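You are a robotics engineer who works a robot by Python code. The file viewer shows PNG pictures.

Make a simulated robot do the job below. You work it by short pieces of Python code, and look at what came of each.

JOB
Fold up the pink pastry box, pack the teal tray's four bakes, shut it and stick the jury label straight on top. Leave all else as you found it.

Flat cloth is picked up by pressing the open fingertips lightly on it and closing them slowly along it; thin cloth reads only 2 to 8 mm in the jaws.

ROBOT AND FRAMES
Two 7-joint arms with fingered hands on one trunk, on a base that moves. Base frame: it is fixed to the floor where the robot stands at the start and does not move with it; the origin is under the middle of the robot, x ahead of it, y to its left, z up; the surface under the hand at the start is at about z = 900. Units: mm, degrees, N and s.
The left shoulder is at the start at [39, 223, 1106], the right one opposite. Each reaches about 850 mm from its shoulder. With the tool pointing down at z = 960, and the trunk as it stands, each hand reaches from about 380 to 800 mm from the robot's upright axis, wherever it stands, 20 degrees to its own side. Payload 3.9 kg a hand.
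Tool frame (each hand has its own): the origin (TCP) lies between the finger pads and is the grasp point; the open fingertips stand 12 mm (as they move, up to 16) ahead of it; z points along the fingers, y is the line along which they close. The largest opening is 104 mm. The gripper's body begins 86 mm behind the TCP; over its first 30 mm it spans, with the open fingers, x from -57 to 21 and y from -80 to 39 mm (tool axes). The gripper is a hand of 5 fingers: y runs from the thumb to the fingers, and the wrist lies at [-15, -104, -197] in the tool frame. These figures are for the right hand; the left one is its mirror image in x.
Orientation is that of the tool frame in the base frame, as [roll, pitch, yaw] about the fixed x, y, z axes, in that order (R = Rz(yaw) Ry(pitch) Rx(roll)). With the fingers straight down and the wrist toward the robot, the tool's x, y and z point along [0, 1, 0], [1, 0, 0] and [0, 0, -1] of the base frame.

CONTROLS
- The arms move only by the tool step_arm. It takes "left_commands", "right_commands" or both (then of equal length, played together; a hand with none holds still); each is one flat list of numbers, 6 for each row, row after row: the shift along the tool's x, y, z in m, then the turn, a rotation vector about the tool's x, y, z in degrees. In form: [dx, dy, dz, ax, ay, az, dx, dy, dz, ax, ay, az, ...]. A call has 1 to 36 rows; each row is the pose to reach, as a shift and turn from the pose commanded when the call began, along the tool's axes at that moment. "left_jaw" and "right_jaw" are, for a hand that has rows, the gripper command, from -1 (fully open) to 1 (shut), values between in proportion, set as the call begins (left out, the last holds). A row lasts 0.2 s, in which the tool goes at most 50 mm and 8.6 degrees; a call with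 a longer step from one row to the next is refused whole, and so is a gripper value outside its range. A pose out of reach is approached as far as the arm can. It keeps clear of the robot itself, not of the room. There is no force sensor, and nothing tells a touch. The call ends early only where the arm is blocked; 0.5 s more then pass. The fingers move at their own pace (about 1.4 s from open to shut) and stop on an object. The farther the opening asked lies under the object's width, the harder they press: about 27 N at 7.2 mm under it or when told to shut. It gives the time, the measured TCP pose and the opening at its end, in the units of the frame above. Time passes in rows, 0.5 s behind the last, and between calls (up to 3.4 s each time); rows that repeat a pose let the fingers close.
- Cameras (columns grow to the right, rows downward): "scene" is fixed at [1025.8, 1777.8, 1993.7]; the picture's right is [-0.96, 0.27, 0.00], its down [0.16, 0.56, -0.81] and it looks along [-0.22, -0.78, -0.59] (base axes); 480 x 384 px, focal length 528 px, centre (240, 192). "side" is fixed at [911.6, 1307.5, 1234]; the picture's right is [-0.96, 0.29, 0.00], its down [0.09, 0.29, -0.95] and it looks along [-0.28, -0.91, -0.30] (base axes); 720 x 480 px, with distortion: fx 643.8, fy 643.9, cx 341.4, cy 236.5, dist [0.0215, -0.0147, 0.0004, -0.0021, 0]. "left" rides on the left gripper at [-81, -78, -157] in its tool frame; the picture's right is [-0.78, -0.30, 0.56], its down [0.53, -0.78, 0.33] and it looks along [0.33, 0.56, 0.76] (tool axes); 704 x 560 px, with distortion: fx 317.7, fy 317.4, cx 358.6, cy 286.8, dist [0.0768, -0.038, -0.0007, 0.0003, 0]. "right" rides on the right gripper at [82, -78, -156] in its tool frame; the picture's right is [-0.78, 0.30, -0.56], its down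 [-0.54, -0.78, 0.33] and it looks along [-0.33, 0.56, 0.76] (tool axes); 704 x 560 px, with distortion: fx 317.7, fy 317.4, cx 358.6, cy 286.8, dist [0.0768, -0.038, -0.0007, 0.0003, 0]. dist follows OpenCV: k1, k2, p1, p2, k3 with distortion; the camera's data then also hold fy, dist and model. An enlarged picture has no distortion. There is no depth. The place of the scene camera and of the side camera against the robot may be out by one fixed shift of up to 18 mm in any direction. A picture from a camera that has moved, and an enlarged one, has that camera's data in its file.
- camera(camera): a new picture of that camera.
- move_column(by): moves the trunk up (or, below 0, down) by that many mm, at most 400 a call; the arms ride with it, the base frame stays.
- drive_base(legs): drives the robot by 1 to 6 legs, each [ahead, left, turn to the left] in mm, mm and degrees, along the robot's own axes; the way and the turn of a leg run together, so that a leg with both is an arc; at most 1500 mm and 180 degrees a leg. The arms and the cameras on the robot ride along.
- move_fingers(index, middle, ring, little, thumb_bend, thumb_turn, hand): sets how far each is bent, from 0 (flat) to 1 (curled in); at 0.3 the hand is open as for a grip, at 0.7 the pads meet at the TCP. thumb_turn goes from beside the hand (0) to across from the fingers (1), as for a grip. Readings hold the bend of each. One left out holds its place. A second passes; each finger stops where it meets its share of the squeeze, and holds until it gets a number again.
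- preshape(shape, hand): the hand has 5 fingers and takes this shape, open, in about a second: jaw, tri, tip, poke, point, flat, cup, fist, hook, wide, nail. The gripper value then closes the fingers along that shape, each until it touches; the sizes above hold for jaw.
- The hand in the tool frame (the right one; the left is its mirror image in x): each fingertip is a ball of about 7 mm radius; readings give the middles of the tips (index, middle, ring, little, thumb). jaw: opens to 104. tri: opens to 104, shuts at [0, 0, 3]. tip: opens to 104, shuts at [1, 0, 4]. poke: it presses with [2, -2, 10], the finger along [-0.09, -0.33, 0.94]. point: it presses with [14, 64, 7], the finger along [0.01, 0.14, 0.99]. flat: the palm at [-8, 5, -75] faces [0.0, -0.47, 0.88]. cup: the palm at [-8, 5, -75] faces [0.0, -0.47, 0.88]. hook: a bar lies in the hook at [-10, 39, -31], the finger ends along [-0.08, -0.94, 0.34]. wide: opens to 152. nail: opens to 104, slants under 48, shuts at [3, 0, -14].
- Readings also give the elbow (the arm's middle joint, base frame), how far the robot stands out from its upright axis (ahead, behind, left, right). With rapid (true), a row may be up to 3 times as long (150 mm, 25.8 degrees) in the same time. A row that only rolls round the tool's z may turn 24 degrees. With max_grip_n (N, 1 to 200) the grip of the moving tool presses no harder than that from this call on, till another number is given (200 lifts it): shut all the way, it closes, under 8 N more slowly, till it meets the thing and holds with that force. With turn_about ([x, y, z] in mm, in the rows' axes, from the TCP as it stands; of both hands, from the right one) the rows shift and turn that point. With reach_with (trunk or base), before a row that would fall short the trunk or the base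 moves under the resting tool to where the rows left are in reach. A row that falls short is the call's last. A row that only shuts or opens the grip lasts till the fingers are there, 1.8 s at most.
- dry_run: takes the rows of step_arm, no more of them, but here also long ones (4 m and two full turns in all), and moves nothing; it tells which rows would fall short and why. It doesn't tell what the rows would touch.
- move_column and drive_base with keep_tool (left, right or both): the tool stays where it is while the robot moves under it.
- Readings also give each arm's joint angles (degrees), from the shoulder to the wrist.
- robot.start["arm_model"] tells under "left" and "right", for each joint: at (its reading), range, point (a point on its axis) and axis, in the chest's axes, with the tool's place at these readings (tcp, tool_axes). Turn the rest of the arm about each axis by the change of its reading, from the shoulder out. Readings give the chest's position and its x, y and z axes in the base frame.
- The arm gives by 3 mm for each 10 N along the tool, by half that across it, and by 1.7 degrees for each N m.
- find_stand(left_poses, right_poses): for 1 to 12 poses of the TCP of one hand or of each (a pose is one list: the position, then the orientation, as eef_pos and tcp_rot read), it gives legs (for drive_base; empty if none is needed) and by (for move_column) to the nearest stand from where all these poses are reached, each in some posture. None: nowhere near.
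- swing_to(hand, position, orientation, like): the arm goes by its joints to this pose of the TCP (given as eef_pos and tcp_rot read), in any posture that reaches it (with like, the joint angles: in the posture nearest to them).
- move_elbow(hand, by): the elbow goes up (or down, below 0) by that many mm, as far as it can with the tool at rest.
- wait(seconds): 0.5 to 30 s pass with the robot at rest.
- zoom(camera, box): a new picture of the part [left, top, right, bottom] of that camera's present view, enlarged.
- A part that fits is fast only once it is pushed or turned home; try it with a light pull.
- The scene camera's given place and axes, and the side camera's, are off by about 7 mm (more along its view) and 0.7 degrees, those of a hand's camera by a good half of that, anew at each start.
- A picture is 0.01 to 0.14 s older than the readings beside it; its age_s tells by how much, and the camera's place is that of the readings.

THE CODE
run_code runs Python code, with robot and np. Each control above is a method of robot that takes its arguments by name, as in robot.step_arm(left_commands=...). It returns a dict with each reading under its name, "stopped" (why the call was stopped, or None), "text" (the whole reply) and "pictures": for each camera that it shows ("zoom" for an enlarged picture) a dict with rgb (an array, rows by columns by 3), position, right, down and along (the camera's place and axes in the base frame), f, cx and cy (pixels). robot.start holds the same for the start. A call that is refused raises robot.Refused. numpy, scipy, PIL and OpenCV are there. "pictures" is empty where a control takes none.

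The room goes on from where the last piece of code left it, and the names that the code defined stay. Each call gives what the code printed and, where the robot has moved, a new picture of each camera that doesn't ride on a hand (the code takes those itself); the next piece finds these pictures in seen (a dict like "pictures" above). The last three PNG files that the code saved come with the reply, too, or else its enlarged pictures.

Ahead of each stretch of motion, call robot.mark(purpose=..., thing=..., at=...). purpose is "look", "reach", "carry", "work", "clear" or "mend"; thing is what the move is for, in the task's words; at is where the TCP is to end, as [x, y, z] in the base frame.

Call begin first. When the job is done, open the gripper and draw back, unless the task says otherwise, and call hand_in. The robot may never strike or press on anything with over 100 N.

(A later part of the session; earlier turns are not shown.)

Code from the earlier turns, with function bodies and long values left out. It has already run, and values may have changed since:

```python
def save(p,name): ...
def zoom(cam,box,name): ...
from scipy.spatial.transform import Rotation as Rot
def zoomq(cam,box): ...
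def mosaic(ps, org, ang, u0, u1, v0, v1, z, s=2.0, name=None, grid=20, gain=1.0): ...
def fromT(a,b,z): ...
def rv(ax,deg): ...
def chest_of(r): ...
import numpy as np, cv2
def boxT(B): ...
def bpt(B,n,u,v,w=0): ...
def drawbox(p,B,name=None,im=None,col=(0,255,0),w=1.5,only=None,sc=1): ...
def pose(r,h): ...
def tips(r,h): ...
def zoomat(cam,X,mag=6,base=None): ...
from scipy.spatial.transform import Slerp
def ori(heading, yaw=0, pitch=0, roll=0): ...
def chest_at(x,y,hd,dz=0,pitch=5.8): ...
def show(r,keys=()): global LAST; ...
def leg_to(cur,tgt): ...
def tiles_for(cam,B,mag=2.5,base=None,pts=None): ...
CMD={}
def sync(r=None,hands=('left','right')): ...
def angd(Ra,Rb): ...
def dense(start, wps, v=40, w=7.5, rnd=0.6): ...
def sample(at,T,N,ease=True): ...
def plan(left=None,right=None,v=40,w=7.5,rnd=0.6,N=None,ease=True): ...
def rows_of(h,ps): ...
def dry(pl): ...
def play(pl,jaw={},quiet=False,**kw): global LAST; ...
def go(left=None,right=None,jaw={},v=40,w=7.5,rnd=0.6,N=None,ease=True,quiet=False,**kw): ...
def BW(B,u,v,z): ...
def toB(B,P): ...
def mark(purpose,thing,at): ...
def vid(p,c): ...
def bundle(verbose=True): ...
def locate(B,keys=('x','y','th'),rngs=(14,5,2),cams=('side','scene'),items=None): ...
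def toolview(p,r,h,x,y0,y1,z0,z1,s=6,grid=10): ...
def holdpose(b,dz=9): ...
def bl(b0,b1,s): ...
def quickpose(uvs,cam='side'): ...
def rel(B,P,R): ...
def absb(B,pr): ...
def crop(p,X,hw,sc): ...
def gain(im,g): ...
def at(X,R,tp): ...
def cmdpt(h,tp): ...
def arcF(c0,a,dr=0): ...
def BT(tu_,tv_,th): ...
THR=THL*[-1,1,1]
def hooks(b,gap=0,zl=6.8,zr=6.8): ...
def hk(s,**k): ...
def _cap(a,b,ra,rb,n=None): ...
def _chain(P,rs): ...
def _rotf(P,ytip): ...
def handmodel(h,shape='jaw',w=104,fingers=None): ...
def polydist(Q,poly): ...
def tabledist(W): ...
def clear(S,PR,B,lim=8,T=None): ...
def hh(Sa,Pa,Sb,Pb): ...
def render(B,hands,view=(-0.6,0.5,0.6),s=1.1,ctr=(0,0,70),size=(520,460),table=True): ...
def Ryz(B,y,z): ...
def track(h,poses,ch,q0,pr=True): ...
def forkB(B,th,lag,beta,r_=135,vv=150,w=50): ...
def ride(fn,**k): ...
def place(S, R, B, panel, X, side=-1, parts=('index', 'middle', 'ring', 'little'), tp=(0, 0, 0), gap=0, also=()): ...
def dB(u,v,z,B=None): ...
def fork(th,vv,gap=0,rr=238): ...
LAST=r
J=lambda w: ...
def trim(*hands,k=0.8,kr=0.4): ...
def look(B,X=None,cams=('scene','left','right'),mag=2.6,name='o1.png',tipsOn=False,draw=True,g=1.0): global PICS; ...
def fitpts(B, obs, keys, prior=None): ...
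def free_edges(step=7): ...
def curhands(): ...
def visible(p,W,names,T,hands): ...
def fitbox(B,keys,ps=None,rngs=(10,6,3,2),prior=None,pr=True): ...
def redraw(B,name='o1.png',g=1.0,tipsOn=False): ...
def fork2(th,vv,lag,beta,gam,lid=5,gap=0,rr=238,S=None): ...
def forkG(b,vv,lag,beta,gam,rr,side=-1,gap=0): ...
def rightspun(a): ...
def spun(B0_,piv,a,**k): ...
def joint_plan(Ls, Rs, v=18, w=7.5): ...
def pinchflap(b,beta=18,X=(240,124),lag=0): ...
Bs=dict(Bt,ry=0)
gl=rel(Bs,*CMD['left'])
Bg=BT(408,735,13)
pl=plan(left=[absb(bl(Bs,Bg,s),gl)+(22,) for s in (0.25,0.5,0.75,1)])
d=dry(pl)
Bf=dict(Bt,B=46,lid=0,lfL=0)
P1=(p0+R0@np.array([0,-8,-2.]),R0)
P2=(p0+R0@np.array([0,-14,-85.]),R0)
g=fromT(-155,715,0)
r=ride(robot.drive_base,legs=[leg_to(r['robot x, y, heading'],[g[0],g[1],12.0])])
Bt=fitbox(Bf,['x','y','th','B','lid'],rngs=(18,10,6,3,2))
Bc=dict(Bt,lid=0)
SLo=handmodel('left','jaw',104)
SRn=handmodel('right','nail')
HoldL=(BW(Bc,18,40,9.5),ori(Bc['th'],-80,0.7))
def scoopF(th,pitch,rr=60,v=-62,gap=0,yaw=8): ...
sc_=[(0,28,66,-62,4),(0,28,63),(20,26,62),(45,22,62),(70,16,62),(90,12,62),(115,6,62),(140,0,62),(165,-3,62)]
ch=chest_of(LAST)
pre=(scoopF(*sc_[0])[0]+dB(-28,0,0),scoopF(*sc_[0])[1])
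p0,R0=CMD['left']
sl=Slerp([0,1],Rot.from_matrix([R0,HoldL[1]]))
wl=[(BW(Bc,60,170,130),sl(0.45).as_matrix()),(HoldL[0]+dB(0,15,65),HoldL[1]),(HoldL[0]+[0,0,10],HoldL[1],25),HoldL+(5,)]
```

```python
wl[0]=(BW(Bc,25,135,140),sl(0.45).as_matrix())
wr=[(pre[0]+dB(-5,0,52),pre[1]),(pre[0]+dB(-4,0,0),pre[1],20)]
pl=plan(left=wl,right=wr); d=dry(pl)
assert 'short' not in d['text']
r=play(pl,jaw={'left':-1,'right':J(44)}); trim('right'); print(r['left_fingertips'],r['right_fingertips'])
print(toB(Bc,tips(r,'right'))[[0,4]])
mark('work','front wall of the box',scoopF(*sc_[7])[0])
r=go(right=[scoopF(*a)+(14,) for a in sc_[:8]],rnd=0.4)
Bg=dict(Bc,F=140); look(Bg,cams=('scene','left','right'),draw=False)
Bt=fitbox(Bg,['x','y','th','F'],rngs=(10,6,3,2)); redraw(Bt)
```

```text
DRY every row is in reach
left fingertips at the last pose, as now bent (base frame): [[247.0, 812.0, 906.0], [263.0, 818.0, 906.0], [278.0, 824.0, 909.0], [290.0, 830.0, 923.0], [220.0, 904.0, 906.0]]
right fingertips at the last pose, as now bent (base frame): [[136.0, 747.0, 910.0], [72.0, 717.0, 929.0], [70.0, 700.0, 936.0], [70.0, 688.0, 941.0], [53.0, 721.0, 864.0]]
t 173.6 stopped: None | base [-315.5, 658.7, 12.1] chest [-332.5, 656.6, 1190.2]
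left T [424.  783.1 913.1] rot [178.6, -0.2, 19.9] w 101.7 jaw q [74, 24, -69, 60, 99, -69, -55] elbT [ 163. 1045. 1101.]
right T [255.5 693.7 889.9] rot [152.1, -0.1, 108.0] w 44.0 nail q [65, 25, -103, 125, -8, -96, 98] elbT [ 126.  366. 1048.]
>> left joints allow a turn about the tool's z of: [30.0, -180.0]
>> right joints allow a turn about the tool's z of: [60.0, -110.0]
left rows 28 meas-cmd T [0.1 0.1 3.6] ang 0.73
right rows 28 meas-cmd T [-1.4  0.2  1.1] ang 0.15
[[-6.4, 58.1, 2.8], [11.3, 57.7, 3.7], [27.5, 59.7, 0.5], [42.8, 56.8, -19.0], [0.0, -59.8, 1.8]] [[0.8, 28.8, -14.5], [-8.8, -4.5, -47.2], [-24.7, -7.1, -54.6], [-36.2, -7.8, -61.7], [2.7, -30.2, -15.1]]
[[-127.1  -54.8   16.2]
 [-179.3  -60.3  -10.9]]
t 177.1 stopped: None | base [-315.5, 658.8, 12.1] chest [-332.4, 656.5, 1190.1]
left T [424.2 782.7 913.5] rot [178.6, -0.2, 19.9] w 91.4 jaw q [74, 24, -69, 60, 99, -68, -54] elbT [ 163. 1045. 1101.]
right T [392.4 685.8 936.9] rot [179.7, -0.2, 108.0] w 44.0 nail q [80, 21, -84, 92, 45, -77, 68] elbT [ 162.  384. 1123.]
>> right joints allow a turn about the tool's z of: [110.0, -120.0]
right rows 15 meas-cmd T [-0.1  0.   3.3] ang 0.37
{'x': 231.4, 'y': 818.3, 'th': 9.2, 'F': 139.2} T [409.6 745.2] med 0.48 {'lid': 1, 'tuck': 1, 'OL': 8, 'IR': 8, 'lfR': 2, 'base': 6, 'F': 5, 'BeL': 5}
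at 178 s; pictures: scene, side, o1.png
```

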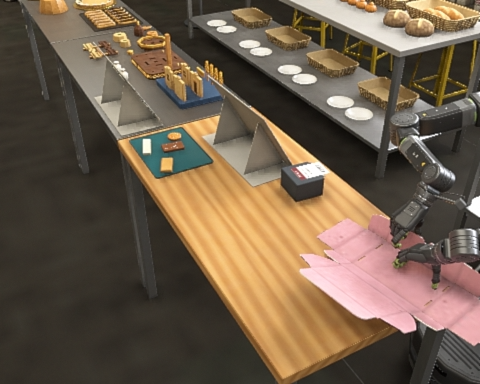

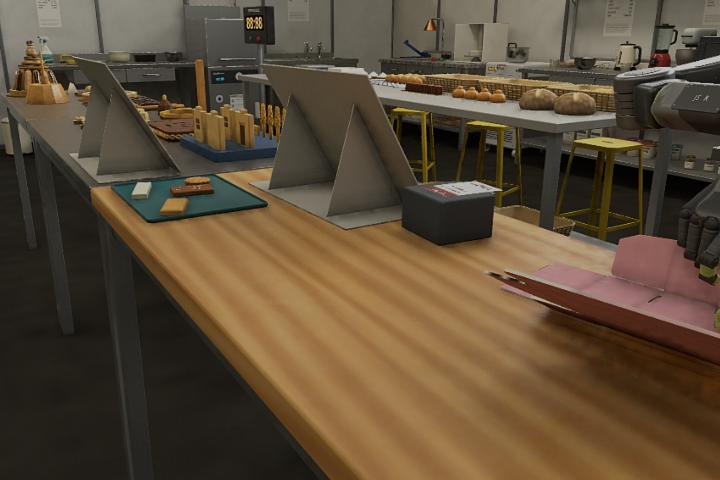

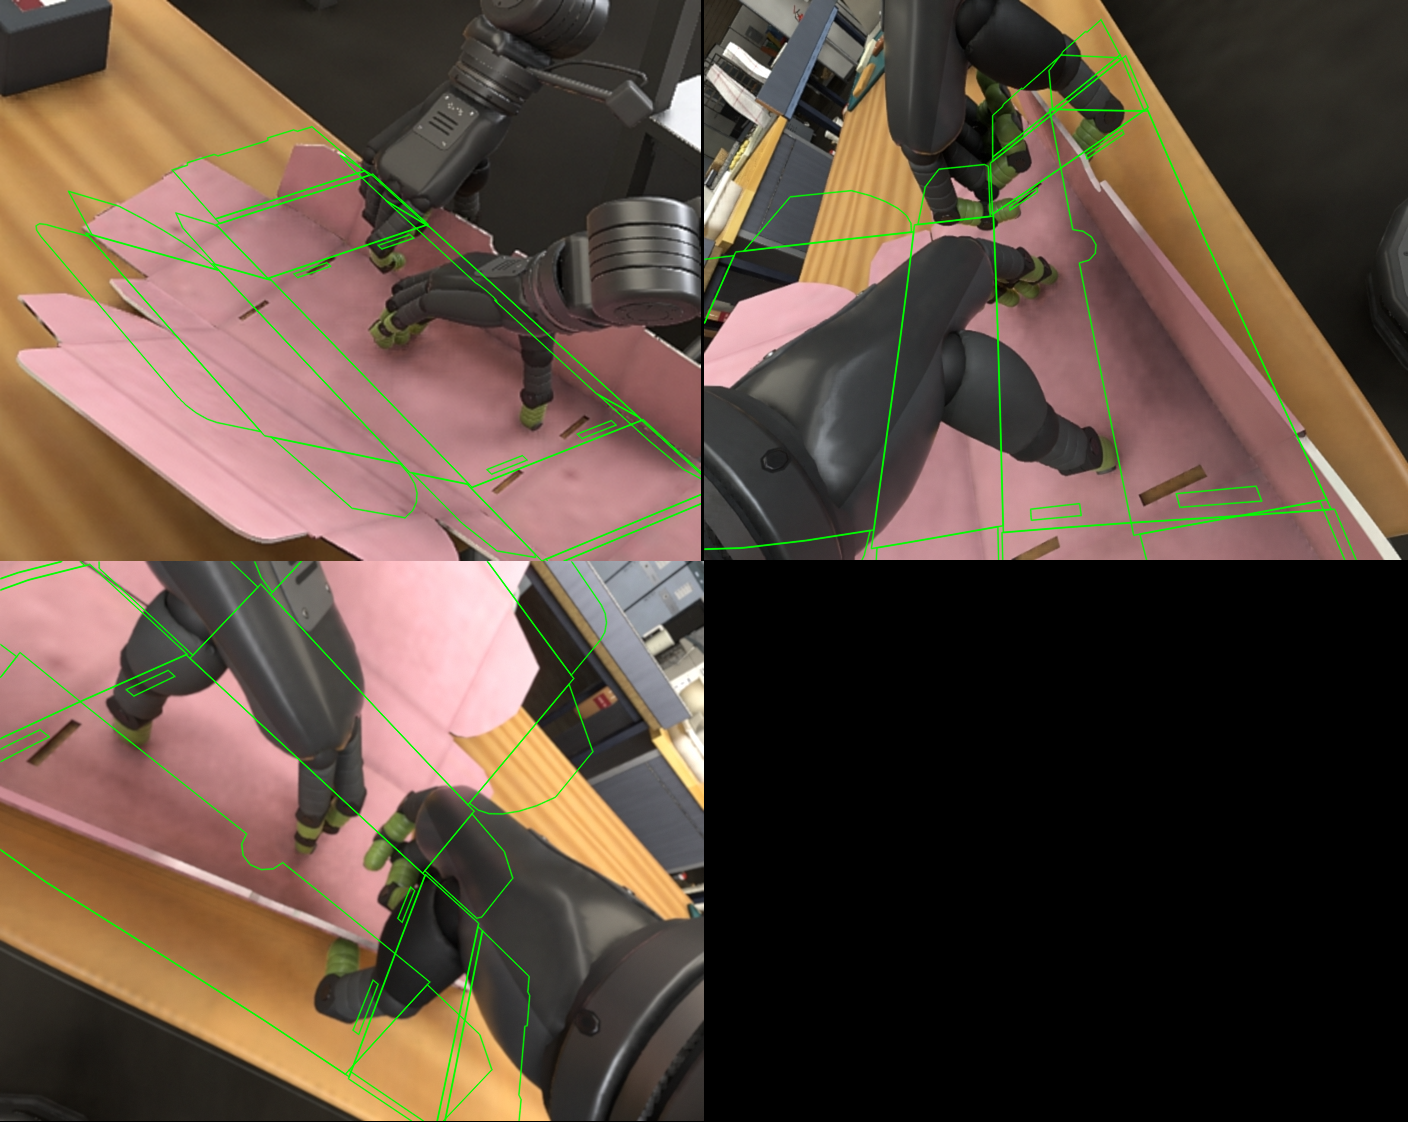

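```python
S_,L_,R_=PICS['scene'],PICS['left'],PICS['right']
obs=[(S_,'base',(42,-116.4,1.5),(254,310)),(S_,'base',(42,116.4,1.5),(508,482)),(S_,'base',(-42,116.4,1.5),(574,427)),(L_,'base',(-42,116.4,1.5),(1172-704,485)),(R_,'base',(-42,116.4,1.5),(54,742-561)),
(L_,'F',(-152.2,120),(1303-704,433)),(S_,'FeR',(-134.3,-194.4),(296,145)),(S_,'lfR',(277.8,-175.1),(21,296)),(S_,'IR',(73.3,-273.3,1.5),(85,233))]
Bt=fitpts(dict(Bc,F=90,th=Bc['th']+12,x=Bc['x']+40),obs,['x','y','th','F','B'])
PICS['side']=zoomat('side',bpt(Bt,'FeR',-110,-150),3)
Bt=fitbox(Bt,['x','y','th','F','B','lid','ry'],rngs=(6,3,2),prior=dict(ry=3)); redraw(Bt)
print(toB(Bt,tips(LAST,'left')),toB(Bt,tips(LAST,'right'))[[0,4]],LAST['right_fingertips'],LAST['left_fingertips'])
print(clear(SRn,pose(LAST,'right'),Bt))
```

```text
{'x': 273.5, 'y': 833.7, 'th': 24.2, 'F': 74.6, 'B': 29.9} res [ 0.5  1.7  0.2  1.   0.8  1.3  1.2 -0.7  0.1 -0.2 -0.2 -0.5  0.1  0.9  0.   0.  -2.  -3.3]
{'x': 273.2, 'y': 832.0, 'th': 24.2, 'F': 75.3, 'B': 29.8, 'lid': -0.7, 'ry': 0.3} T [453.4 749.2] med 0.29 {'F': 34, 'B': 3, 'lid': 4, 'tuck': 62, 'FeL': 13, 'BeL': 11, 'OL': 10, 'lfL': 6, 'FeR': 42, 'BeR': 35, 'OR': 12, 'IR': 67, 'lfR': 71, 'base': 46}
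[[-31.9 -20.6  11.5]
 [-16.6 -19.1   9.9]
 [  0.8 -23.   14.6]
 [ 16.2 -20.8  34. ]
 [-18.7  94.9   9.9]] [[ -43.5  -52.8   51.6]
 [-101.9  -44.5   51.9]] [[0.8, 28.8, -14.5], [-8.8, -4.5, -47.2], [-24.7, -7.1, -54.6], [-36.2, -7.8, -61.7], [2.7, -30.2, -15.1]] [[-5.3, 59.6, 3.4], [9.9, 57.0, 5.0], [27.5, 59.7, 0.5], [42.8, 56.8, -19.0], [-0.7, -56.5, 2.2]]
{'thumb/F': 0.1}
at 180 s; pictures: o1.png
```

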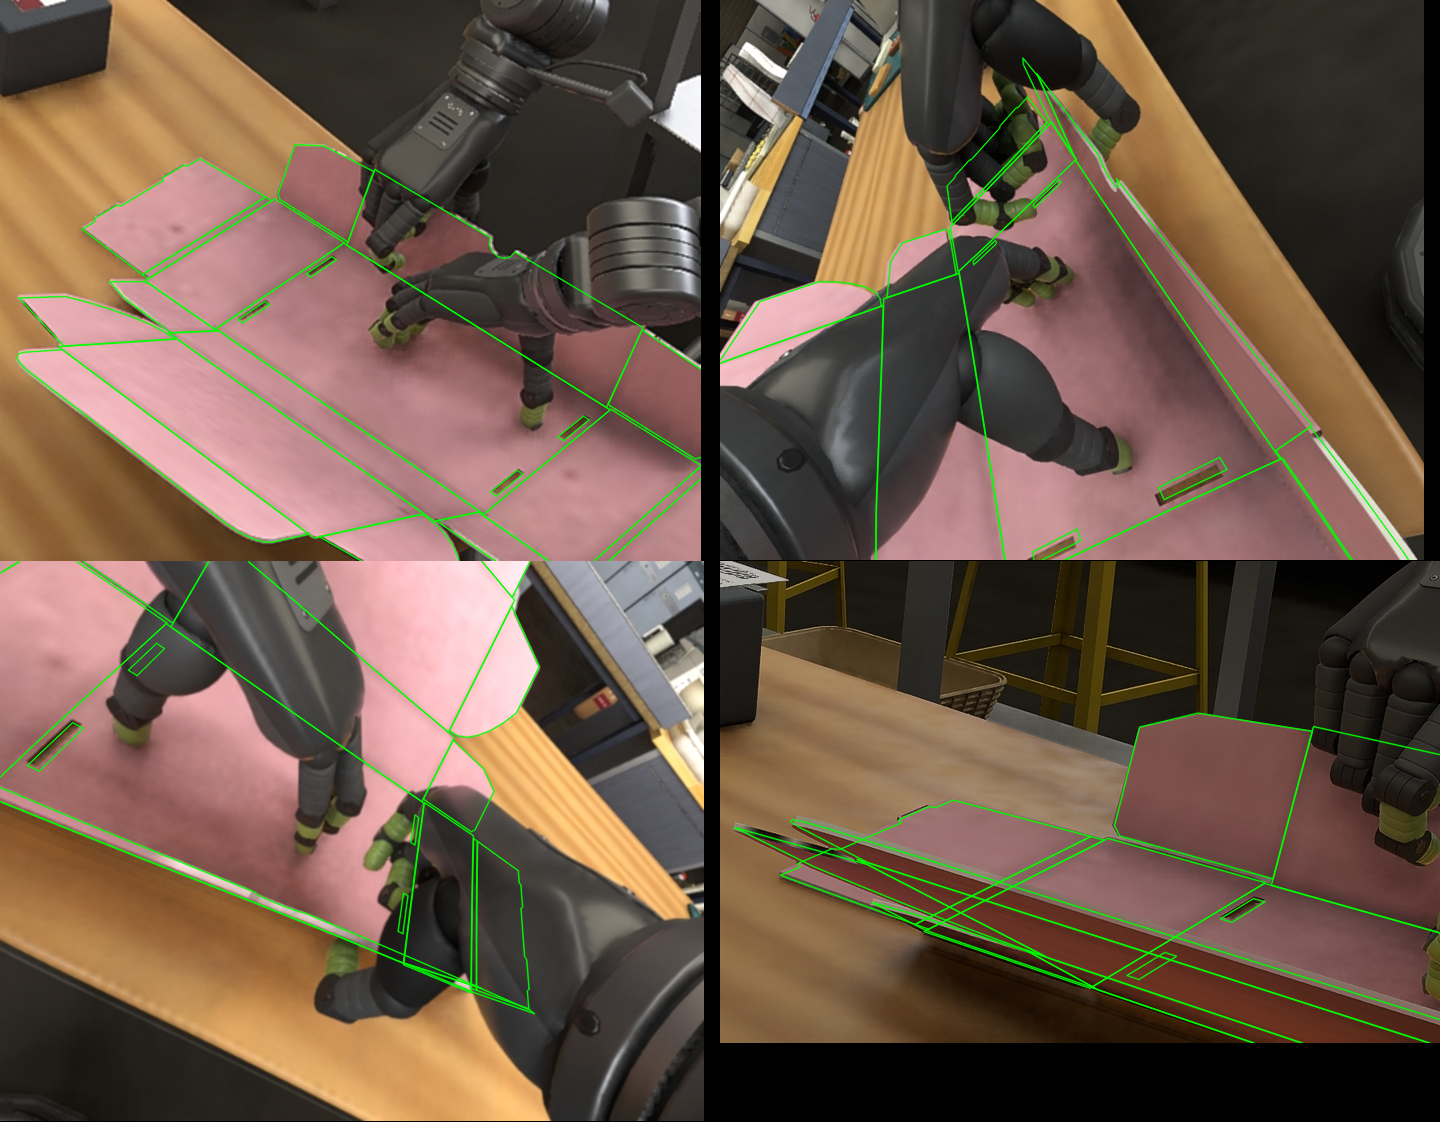

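```python
Bc=dict(Bt,ry=0,lid=0)
mark('mend','pink pastry box base',BW(Bc,30,30,5))
r=go(right=[scoopF(65,10,58,-52)+(10,),scoopF(48,18,62,-58)+(10,),scoopF(30,22,64,-62)+(10,)],quiet=True)
Bg=dict(Bc,F=40); look(Bg,cams=('scene','left','right'),draw=False); PICS['side']=zoomat('side',bpt(Bg,'FeR',-110,-150),3)
Bt=fitbox(Bg,['x','y','th','F','B'],rngs=(20,10,6,3,2),prior=dict(x=2,y=2,th=1)); redraw(Bt); print(clear(SRn,pose(LAST,'right'),Bt,20))
```

```text
right rows 8 meas-cmd T [ 0.9 -1.2  0.3] ang 0.22
{'x': 274.2, 'y': 832.2, 'th': 24.4, 'F': 42.2, 'B': 29.0} T [454.4 749.2] med 0.48 {'F': 30, 'B': 2, 'lid': 4, 'tuck': 87, 'FeL': 17, 'BeL': 36, 'OL': 23, 'IL': 10, 'lfL': 16, 'FeR': 51, 'BeR': 32, 'OR': 26, 'IR': 88, 'lfR': 61, 'base': 49}
{'middle/F': 5.1, 'ring/F': 3.2, 'little/F': 6.5, 'thumb/F': 13.8, 'little/FeR': 17.3, 'thumb/table': 12.4}
at 185 s; pictures: scene, side, o1.png
```

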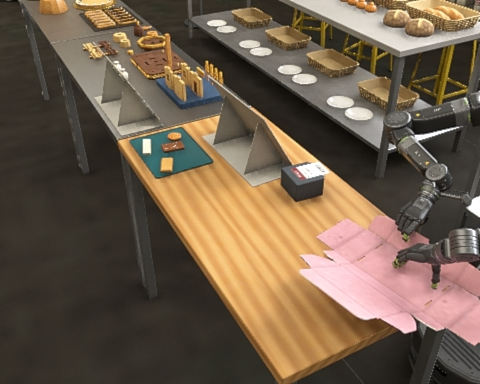

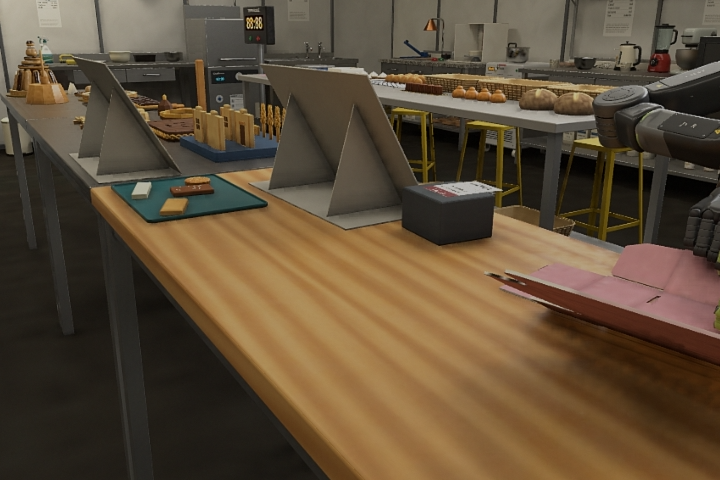

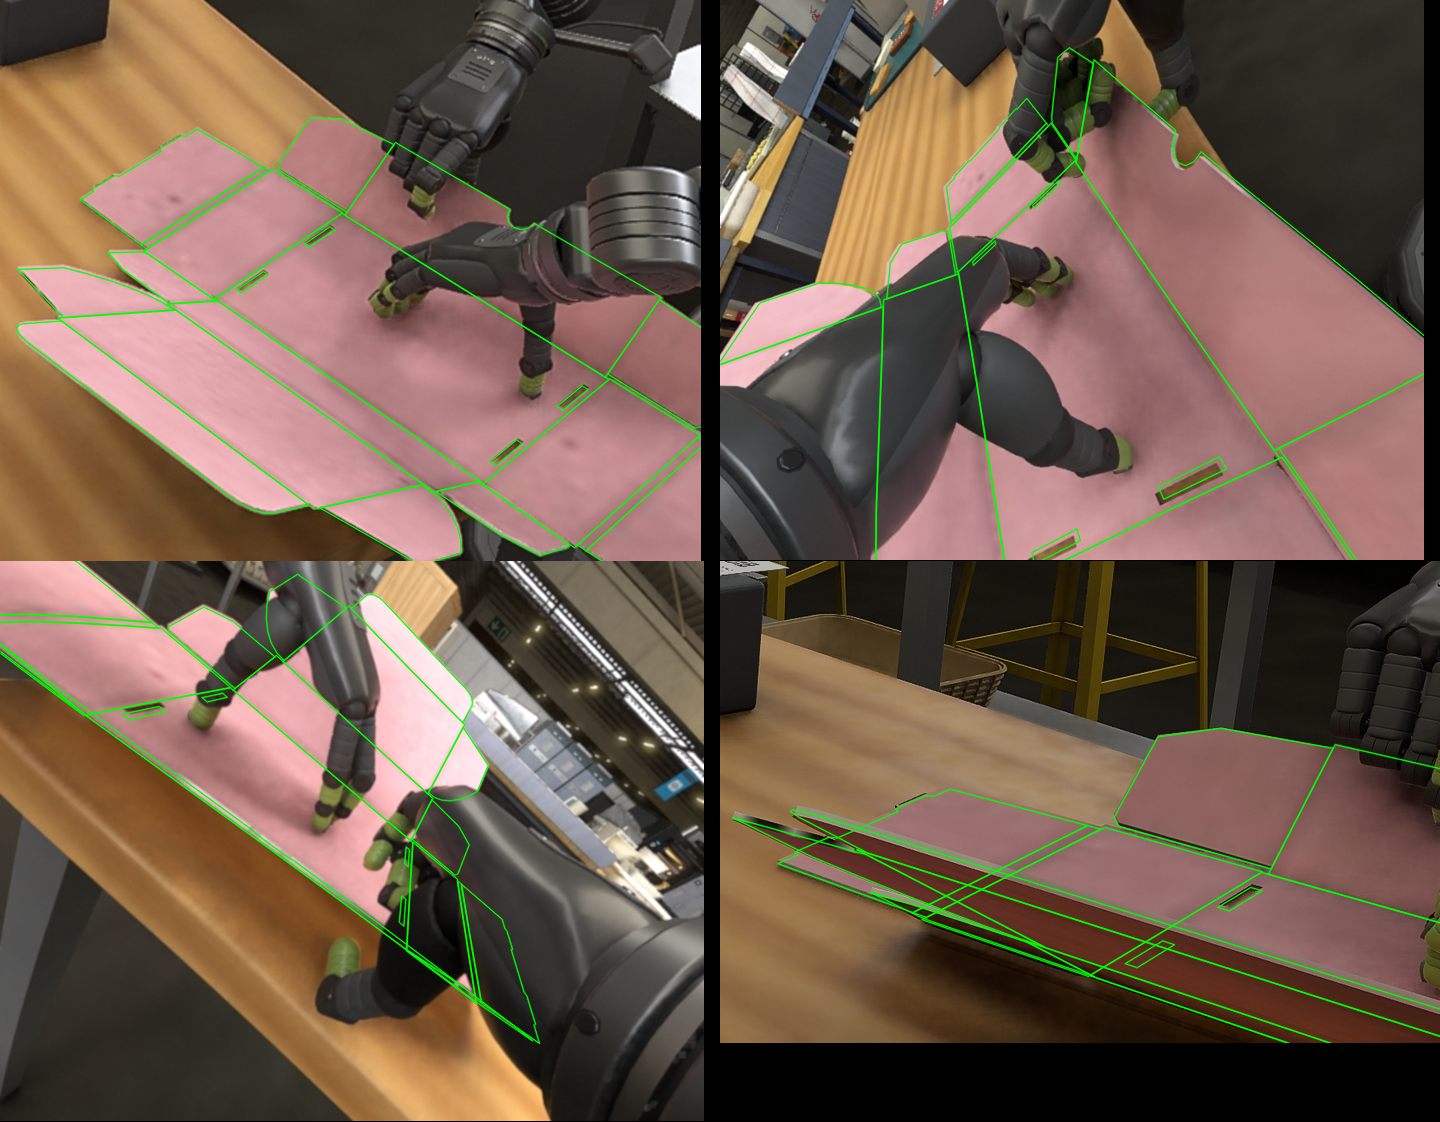

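```python
Bc=dict(Bt)
HoldL=(BW(Bc,28,22,4.5),ori(Bc['th'],-85,0.7))
sc_=[(42,20,62),(70,16,63),(90,12,63),(105,9,63),(120,5,63),(140,0,62)]
SF=lambda a:scoopF(a[0],a[1],a[2],-74,0,0)
for a in sc_[2:]:
    P=SF(a); b=dict(Bc,F=a[0]); print(a,clear(SRn,P,b),{k:v for k,v in clear(SLo,HoldL,b).items() if 'table' not in k and 'base' not in k},hh(SRn,P,SLo,HoldL))
p0,R0=CMD['left']
pl=plan(left=[(p0+[0,0,18],R0,18),(HoldL[0]+[0,0,24],HoldL[1]),(HoldL[0]+[0,0,11],HoldL[1],13),HoldL+(4,)],rnd=0.4); d=dry(pl); assert 'short' not in d['text']
r=play(pl,jaw={'left':-1}); print(r['left_fingertips'])
mark('work','front wall of the box',SF(sc_[-1])[0])
r=go(right=[SF(a)+(12,) for a in sc_[:4]],rnd=0.4)
Bg=dict(Bc,F=100); look(Bg,cams=('scene','left','right'),draw=False); PICS['side']=zoomat('side',bpt(Bg,'FeR',-110,-150),3)
Bt=fitbox(Bg,['x','y','th','F'],rngs=(16,10,6,3,2)); redraw(Bt)
```

```text
(90, 12, 63) {'thumb/F': 0.2} {} (58.5, 'index', 'index')
(105, 9, 63) {'thumb/F': 0.2} {} (48.9, 'index', 'middle')
(120, 5, 63) {'thumb/F': 0.2} {} (35.1, 'index', 'middle')
(140, 0, 62) {'thumb/F': 0.2} {} (21.0, 'index', 'middle')
DRY every row is in reach
left fingertips at the last pose, as now bent (base frame): [[314.0, 810.0, 902.0], [328.0, 818.0, 901.0], [344.0, 825.0, 904.0], [355.0, 836.0, 924.0], [262.0, 911.0, 902.0]]
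t 188.7 stopped: None | base [-315.5, 658.8, 12.1] chest [-334.0, 654.7, 1191.3]
left T [477.6 775.3 911.9] rot [178.5, -0.4, 29.2] w 95.3 jaw q [76, 15, -69, 42, 98, -66, -56] elbT [ 175.  999. 1114.]
right T [360.9 670.4 922.9] rot [158.0, -0.1, 122.3] w 44.2 nail q [69, 35, -86, 112, 14, -61, 73] elbT [ 111.  313. 1085.]
>> left joints allow a turn about the tool's z of: [10.0, -140.0]
left rows 8 meas-cmd T [ 0.1 -0.9  7.4] ang 0.92
[[-5.3, 59.6, 3.4], [9.8, 58.2, 2.4], [27.5, 59.7, 0.5], [42.8, 56.8, -19.0], [-0.2, -60.0, 1.0]]
t 191.1 stopped: None | base [-315.5, 658.7, 12.1] chest [-333.3, 655.5, 1190.2]
left T [479.9 775.5 913.1] rot [178.7, -0.6, 29.6] w 92.7 jaw q [77, 15, -69, 42, 98, -66, -55] elbT [ 180.  993. 1113.]
right T [429.7 667.5 957.2] rot [170.5, 0.0, 114.5] w 43.7 nail q [79, 26, -83, 93, 39, -66, 62] elbT [ 153.  362. 1124.]
>> right joints allow a turn about the tool's z of: [120.0, -120.0]
right rows 9 meas-cmd T [-0.1 -0.2  2.5] ang 0.51
{'x': 279.1, 'y': 830.8, 'th': 25.8, 'F': 99.3} T [458.9 746.7] med 0.74 {'F': 32, 'B': 3, 'lid': 5, 'tuck': 77, 'FeL': 18, 'BeL': 39, 'OL': 22, 'IL': 2, 'lfL': 15, 'FeR': 62, 'BeR': 41, 'OR': 38, 'IR': 81, 'lfR': 69, 'base': 55}
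at 193 s; pictures: scene, side, o1.png
```

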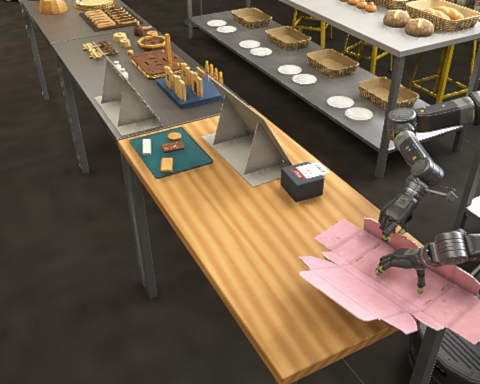

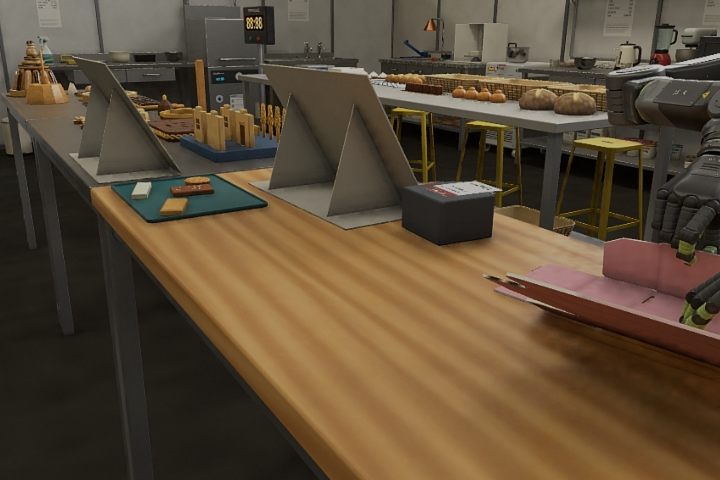

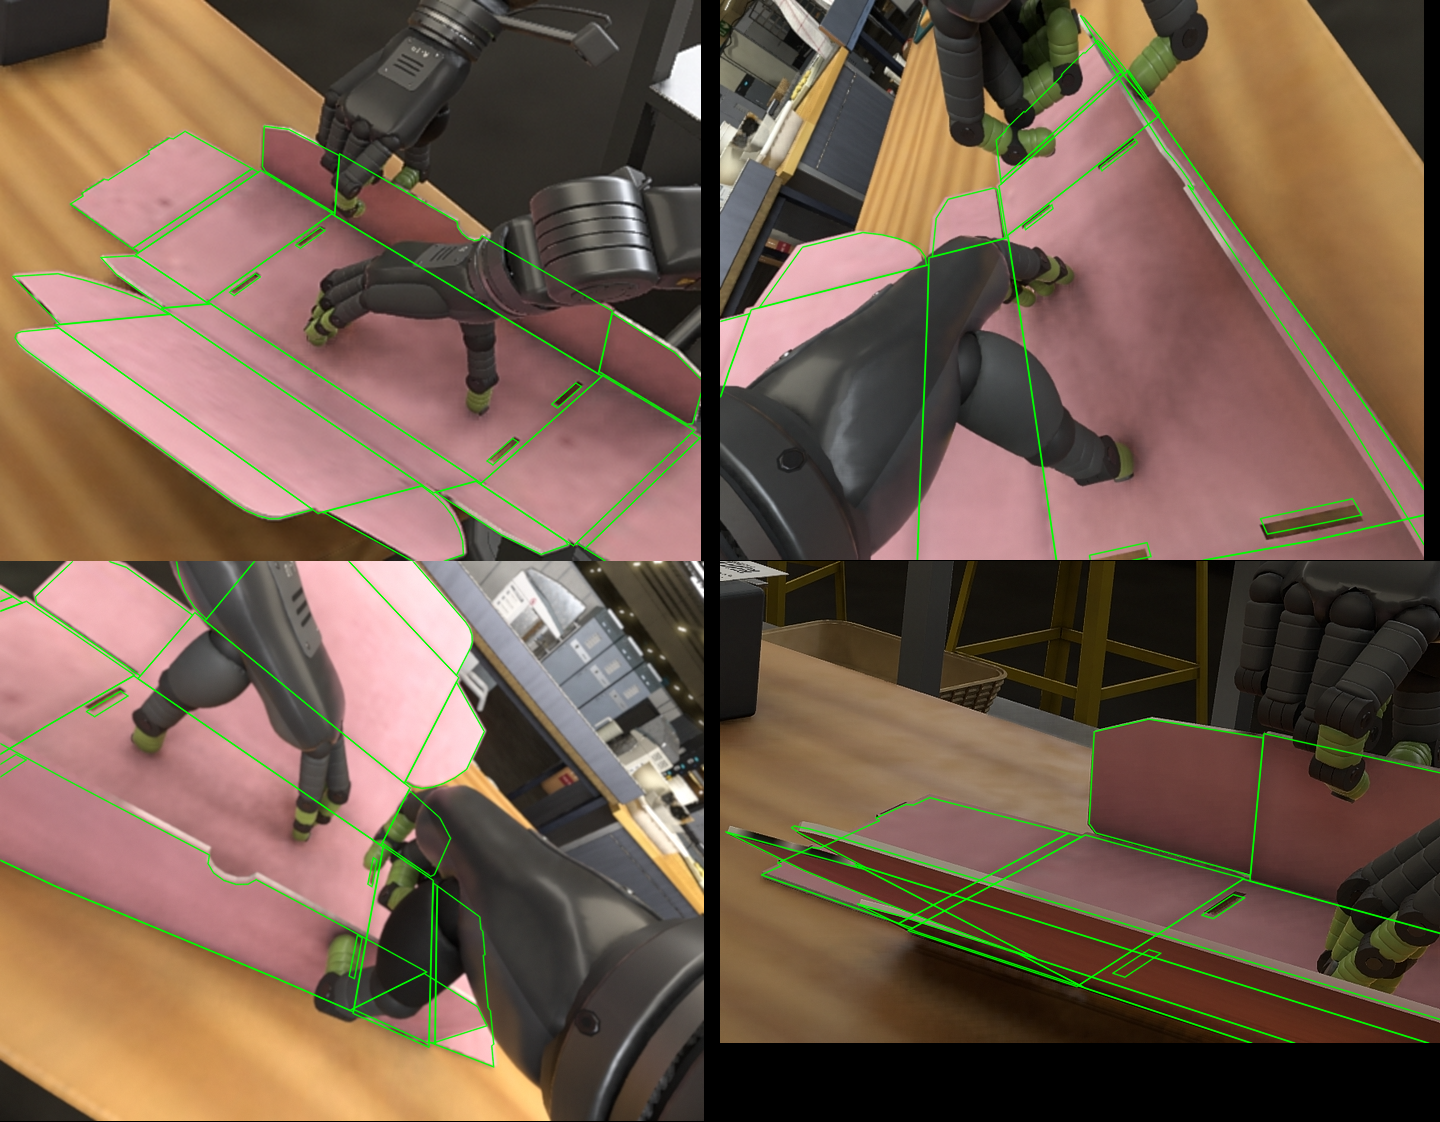

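```python
Bc=dict(Bt)
r=go(right=[SF(a)+(10,) for a in [(112,7,63),(124,4,63),(137,1,63)]],rnd=0.4)
Bg=dict(Bc,F=133); look(Bg,cams=('scene','left','right'),draw=False); PICS['side']=zoomat('side',bpt(Bg,'FeR',-110,-150),3)
Bt=fitbox(Bg,['x','y','th','F','FeR','FeL'],rngs=(16,10,6,3,2),prior=dict(FeR=4,FeL=4)); redraw(Bt)
```

```text
t 196.8 stopped: None | base [-315.5, 658.7, 12.1] chest [-333.6, 655.8, 1190.2]
left T [479.6 773.7 912.7] rot [178.4, -0.5, 29.4] w 92.6 jaw q [77, 15, -69, 42, 98, -66, -55] elbT [ 179.  997. 1114.]
right T [465.2 671.3 940.1] rot [178.8, -0.3, 115.9] w 44.9 nail q [81, 18, -82, 74, 52, -64, 47] elbT [ 169.  399. 1131.]
>> right joints allow a turn about the tool's z of: [80.0, -80.0]
right rows 6 meas-cmd T [-1.  -0.1  3.2] ang 0.37
{'x': 279.1, 'y': 831.0, 'th': 26.0, 'F': 140.1, 'FeR': -3.2, 'FeL': 0.0} T [458.9 747. ] med 0.58 {'B': 3, 'lid': 5, 'tuck': 59, 'BeL': 30, 'OL': 23, 'IL': 1, 'lfL': 15, 'BeR': 23, 'IR': 77, 'lfR': 72, 'base': 34, 'F': 53, 'FeR': 37, 'OR': 16}
at 199 s; pictures: scene, side, o1.png
```

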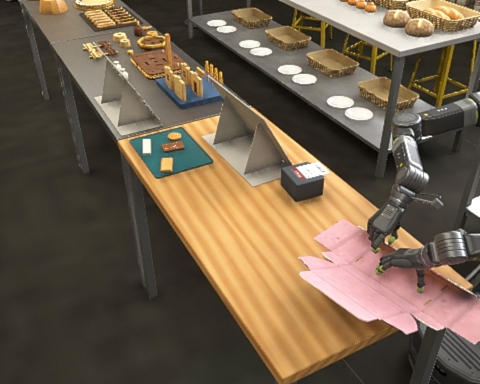

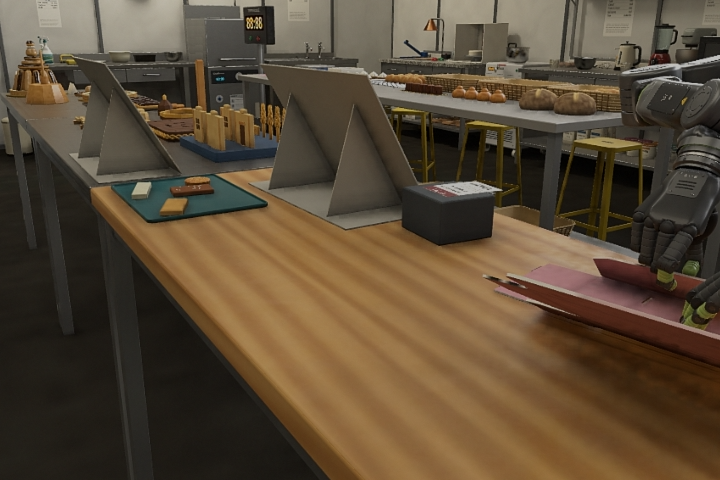

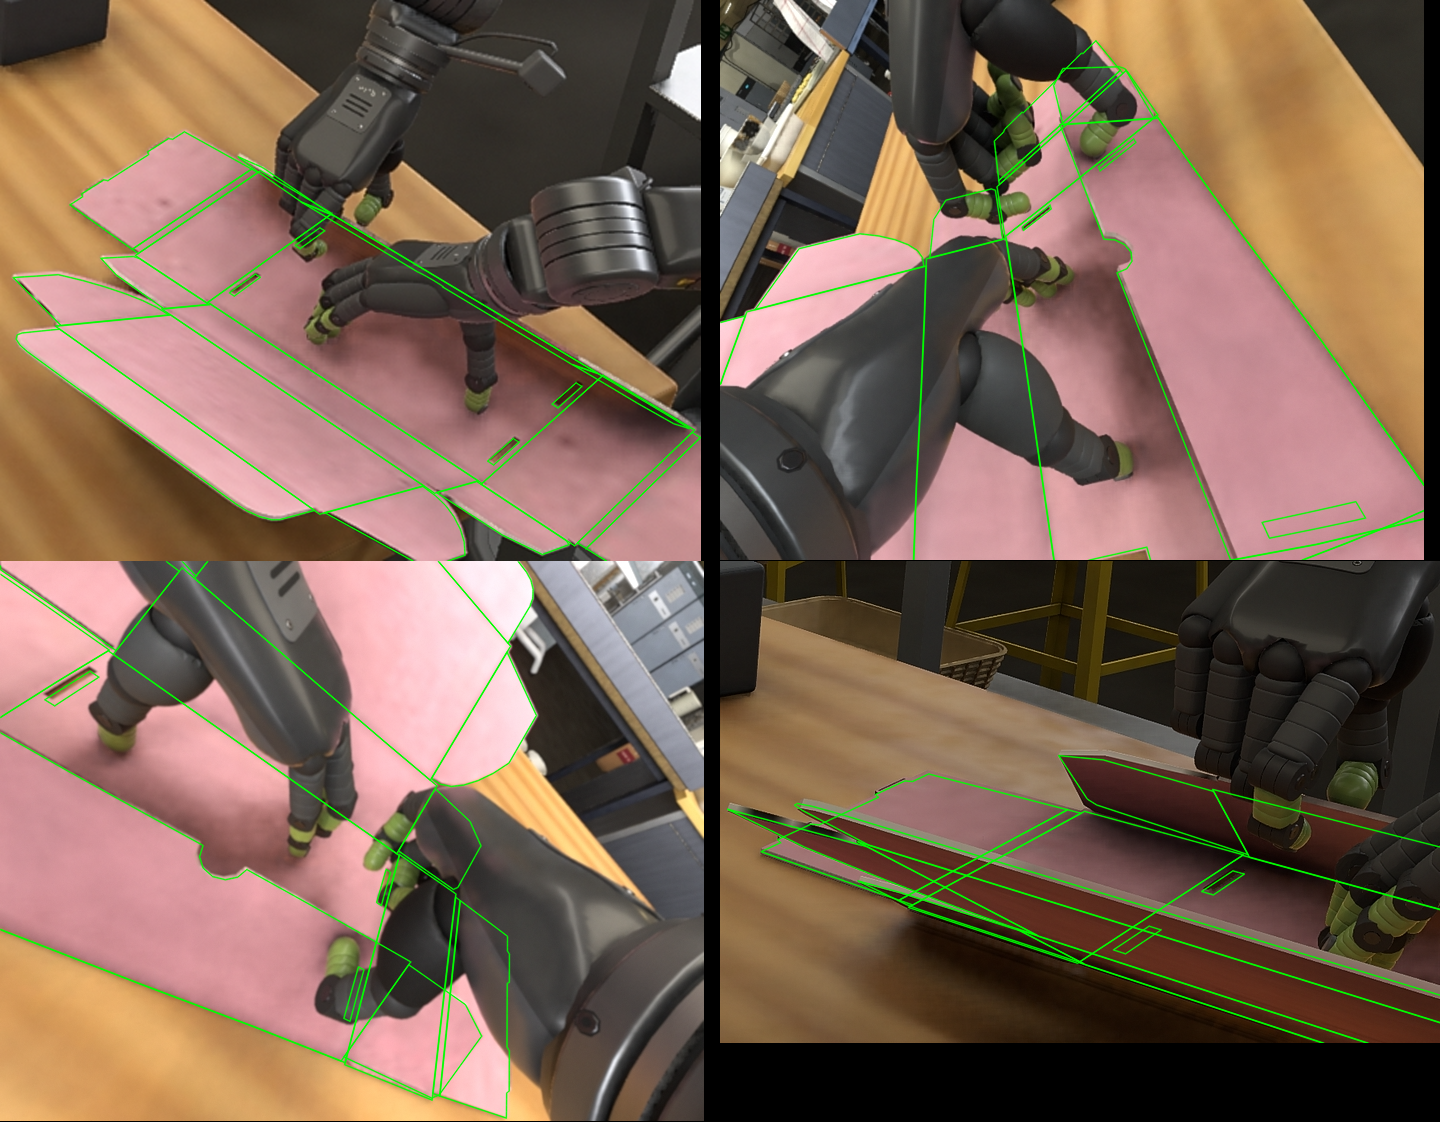

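```python
import inspect, time
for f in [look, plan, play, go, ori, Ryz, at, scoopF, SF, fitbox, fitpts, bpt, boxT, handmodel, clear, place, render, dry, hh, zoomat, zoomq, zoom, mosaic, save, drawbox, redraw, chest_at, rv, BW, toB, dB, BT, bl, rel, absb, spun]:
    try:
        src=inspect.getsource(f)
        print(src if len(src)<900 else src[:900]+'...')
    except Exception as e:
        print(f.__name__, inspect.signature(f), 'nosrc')
look(Bt)
```

```text
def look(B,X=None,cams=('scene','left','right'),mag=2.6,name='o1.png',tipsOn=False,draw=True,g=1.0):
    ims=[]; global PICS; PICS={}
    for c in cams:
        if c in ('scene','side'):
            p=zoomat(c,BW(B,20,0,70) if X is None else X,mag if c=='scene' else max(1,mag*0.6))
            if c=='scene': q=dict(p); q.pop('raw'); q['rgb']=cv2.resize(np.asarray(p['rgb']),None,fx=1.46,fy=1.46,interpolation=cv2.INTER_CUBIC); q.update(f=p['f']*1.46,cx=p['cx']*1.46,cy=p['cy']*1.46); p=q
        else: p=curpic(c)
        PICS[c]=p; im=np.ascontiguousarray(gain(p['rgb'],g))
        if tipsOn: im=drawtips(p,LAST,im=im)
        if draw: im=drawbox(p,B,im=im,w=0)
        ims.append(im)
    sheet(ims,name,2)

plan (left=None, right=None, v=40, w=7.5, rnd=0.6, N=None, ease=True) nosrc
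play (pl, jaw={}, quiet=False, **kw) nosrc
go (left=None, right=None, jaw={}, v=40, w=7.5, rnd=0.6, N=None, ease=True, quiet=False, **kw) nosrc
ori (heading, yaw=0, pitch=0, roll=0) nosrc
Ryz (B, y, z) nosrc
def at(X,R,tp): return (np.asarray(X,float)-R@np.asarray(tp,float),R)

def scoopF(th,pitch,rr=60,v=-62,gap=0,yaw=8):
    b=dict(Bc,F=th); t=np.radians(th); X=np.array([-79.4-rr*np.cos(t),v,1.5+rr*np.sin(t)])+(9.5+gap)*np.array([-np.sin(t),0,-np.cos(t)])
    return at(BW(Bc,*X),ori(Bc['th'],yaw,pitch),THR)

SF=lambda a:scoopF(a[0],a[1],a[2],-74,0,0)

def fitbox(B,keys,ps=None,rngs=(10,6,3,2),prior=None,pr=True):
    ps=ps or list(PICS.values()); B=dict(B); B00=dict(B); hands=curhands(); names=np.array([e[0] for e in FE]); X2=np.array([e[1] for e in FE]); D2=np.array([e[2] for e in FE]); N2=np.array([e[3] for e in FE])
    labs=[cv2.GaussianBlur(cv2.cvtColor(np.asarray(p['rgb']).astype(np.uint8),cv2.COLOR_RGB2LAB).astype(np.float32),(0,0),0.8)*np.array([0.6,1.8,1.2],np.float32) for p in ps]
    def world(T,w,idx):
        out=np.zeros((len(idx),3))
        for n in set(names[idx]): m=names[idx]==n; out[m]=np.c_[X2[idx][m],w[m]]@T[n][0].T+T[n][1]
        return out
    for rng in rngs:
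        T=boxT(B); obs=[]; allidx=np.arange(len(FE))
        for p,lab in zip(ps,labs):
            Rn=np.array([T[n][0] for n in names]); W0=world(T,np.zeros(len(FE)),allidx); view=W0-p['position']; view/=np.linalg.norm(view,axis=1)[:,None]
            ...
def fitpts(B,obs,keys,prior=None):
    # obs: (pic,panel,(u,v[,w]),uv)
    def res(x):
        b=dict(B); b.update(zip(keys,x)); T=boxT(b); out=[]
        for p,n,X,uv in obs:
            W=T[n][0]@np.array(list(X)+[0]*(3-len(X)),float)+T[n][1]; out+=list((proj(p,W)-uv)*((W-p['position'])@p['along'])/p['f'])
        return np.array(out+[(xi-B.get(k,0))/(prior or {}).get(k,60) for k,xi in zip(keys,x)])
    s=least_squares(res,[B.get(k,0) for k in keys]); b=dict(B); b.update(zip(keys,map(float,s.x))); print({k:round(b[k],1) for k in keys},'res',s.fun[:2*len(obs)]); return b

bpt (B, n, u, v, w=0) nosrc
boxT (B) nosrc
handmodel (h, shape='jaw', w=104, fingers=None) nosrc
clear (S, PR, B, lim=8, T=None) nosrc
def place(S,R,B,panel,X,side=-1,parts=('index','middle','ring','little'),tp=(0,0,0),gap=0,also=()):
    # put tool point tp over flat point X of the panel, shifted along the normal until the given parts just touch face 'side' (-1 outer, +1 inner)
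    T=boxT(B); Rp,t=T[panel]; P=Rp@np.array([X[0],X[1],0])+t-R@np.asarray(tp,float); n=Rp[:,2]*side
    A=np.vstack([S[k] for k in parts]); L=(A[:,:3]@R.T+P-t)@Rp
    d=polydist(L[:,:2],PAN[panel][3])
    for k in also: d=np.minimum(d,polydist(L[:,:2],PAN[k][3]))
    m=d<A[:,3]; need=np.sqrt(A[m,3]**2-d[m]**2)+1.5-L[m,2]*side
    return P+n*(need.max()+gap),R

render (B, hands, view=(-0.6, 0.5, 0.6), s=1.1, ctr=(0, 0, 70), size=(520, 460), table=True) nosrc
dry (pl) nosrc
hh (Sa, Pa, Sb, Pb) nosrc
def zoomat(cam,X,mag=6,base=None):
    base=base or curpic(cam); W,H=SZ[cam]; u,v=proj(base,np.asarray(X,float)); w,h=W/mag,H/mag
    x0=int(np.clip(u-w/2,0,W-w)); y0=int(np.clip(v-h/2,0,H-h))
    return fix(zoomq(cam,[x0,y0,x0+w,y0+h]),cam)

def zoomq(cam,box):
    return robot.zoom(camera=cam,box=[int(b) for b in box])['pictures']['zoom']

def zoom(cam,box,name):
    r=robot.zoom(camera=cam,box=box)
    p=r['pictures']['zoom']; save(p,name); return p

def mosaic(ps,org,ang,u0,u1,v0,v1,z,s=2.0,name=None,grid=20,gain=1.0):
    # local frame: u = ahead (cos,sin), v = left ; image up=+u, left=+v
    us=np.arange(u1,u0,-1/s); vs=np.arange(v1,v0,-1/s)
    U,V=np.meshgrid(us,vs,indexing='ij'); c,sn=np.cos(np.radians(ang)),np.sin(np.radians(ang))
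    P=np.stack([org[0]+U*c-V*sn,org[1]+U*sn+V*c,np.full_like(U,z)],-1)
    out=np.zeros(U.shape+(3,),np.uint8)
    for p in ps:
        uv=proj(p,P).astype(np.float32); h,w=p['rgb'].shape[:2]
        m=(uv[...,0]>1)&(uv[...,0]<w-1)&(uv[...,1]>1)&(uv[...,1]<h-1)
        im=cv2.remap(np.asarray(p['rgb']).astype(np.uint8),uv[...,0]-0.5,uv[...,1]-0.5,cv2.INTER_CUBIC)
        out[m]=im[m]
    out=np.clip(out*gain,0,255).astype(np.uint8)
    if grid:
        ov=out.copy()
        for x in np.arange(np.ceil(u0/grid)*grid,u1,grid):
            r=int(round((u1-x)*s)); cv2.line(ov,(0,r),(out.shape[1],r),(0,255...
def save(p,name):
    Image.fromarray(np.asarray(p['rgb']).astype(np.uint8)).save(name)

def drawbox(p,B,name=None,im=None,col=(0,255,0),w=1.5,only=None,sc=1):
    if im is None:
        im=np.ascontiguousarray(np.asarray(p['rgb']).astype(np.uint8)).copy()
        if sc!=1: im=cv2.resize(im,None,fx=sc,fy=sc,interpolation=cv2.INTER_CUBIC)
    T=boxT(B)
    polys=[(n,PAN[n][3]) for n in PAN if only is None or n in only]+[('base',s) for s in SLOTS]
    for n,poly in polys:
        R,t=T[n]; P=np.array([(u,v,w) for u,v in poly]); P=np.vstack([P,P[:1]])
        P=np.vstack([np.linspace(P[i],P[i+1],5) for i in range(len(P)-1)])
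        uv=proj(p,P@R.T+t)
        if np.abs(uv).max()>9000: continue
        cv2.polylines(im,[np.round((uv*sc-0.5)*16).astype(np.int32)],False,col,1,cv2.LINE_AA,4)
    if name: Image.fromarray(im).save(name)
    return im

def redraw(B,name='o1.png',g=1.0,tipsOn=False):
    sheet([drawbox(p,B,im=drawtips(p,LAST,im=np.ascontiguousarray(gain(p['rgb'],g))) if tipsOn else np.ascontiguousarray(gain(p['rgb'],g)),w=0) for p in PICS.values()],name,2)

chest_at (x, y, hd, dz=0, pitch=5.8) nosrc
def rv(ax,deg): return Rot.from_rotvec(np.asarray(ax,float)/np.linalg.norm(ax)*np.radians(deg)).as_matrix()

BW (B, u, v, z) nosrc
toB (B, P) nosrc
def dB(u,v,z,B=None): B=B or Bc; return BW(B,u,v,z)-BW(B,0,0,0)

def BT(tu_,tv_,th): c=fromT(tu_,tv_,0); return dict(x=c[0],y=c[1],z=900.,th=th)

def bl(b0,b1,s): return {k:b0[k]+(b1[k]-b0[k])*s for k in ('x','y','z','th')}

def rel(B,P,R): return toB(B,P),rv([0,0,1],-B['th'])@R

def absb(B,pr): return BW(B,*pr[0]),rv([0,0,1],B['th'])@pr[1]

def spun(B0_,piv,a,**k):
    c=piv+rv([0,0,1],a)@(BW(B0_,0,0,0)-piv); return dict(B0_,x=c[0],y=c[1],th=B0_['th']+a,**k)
at 201 s; pictures: o1.png
```

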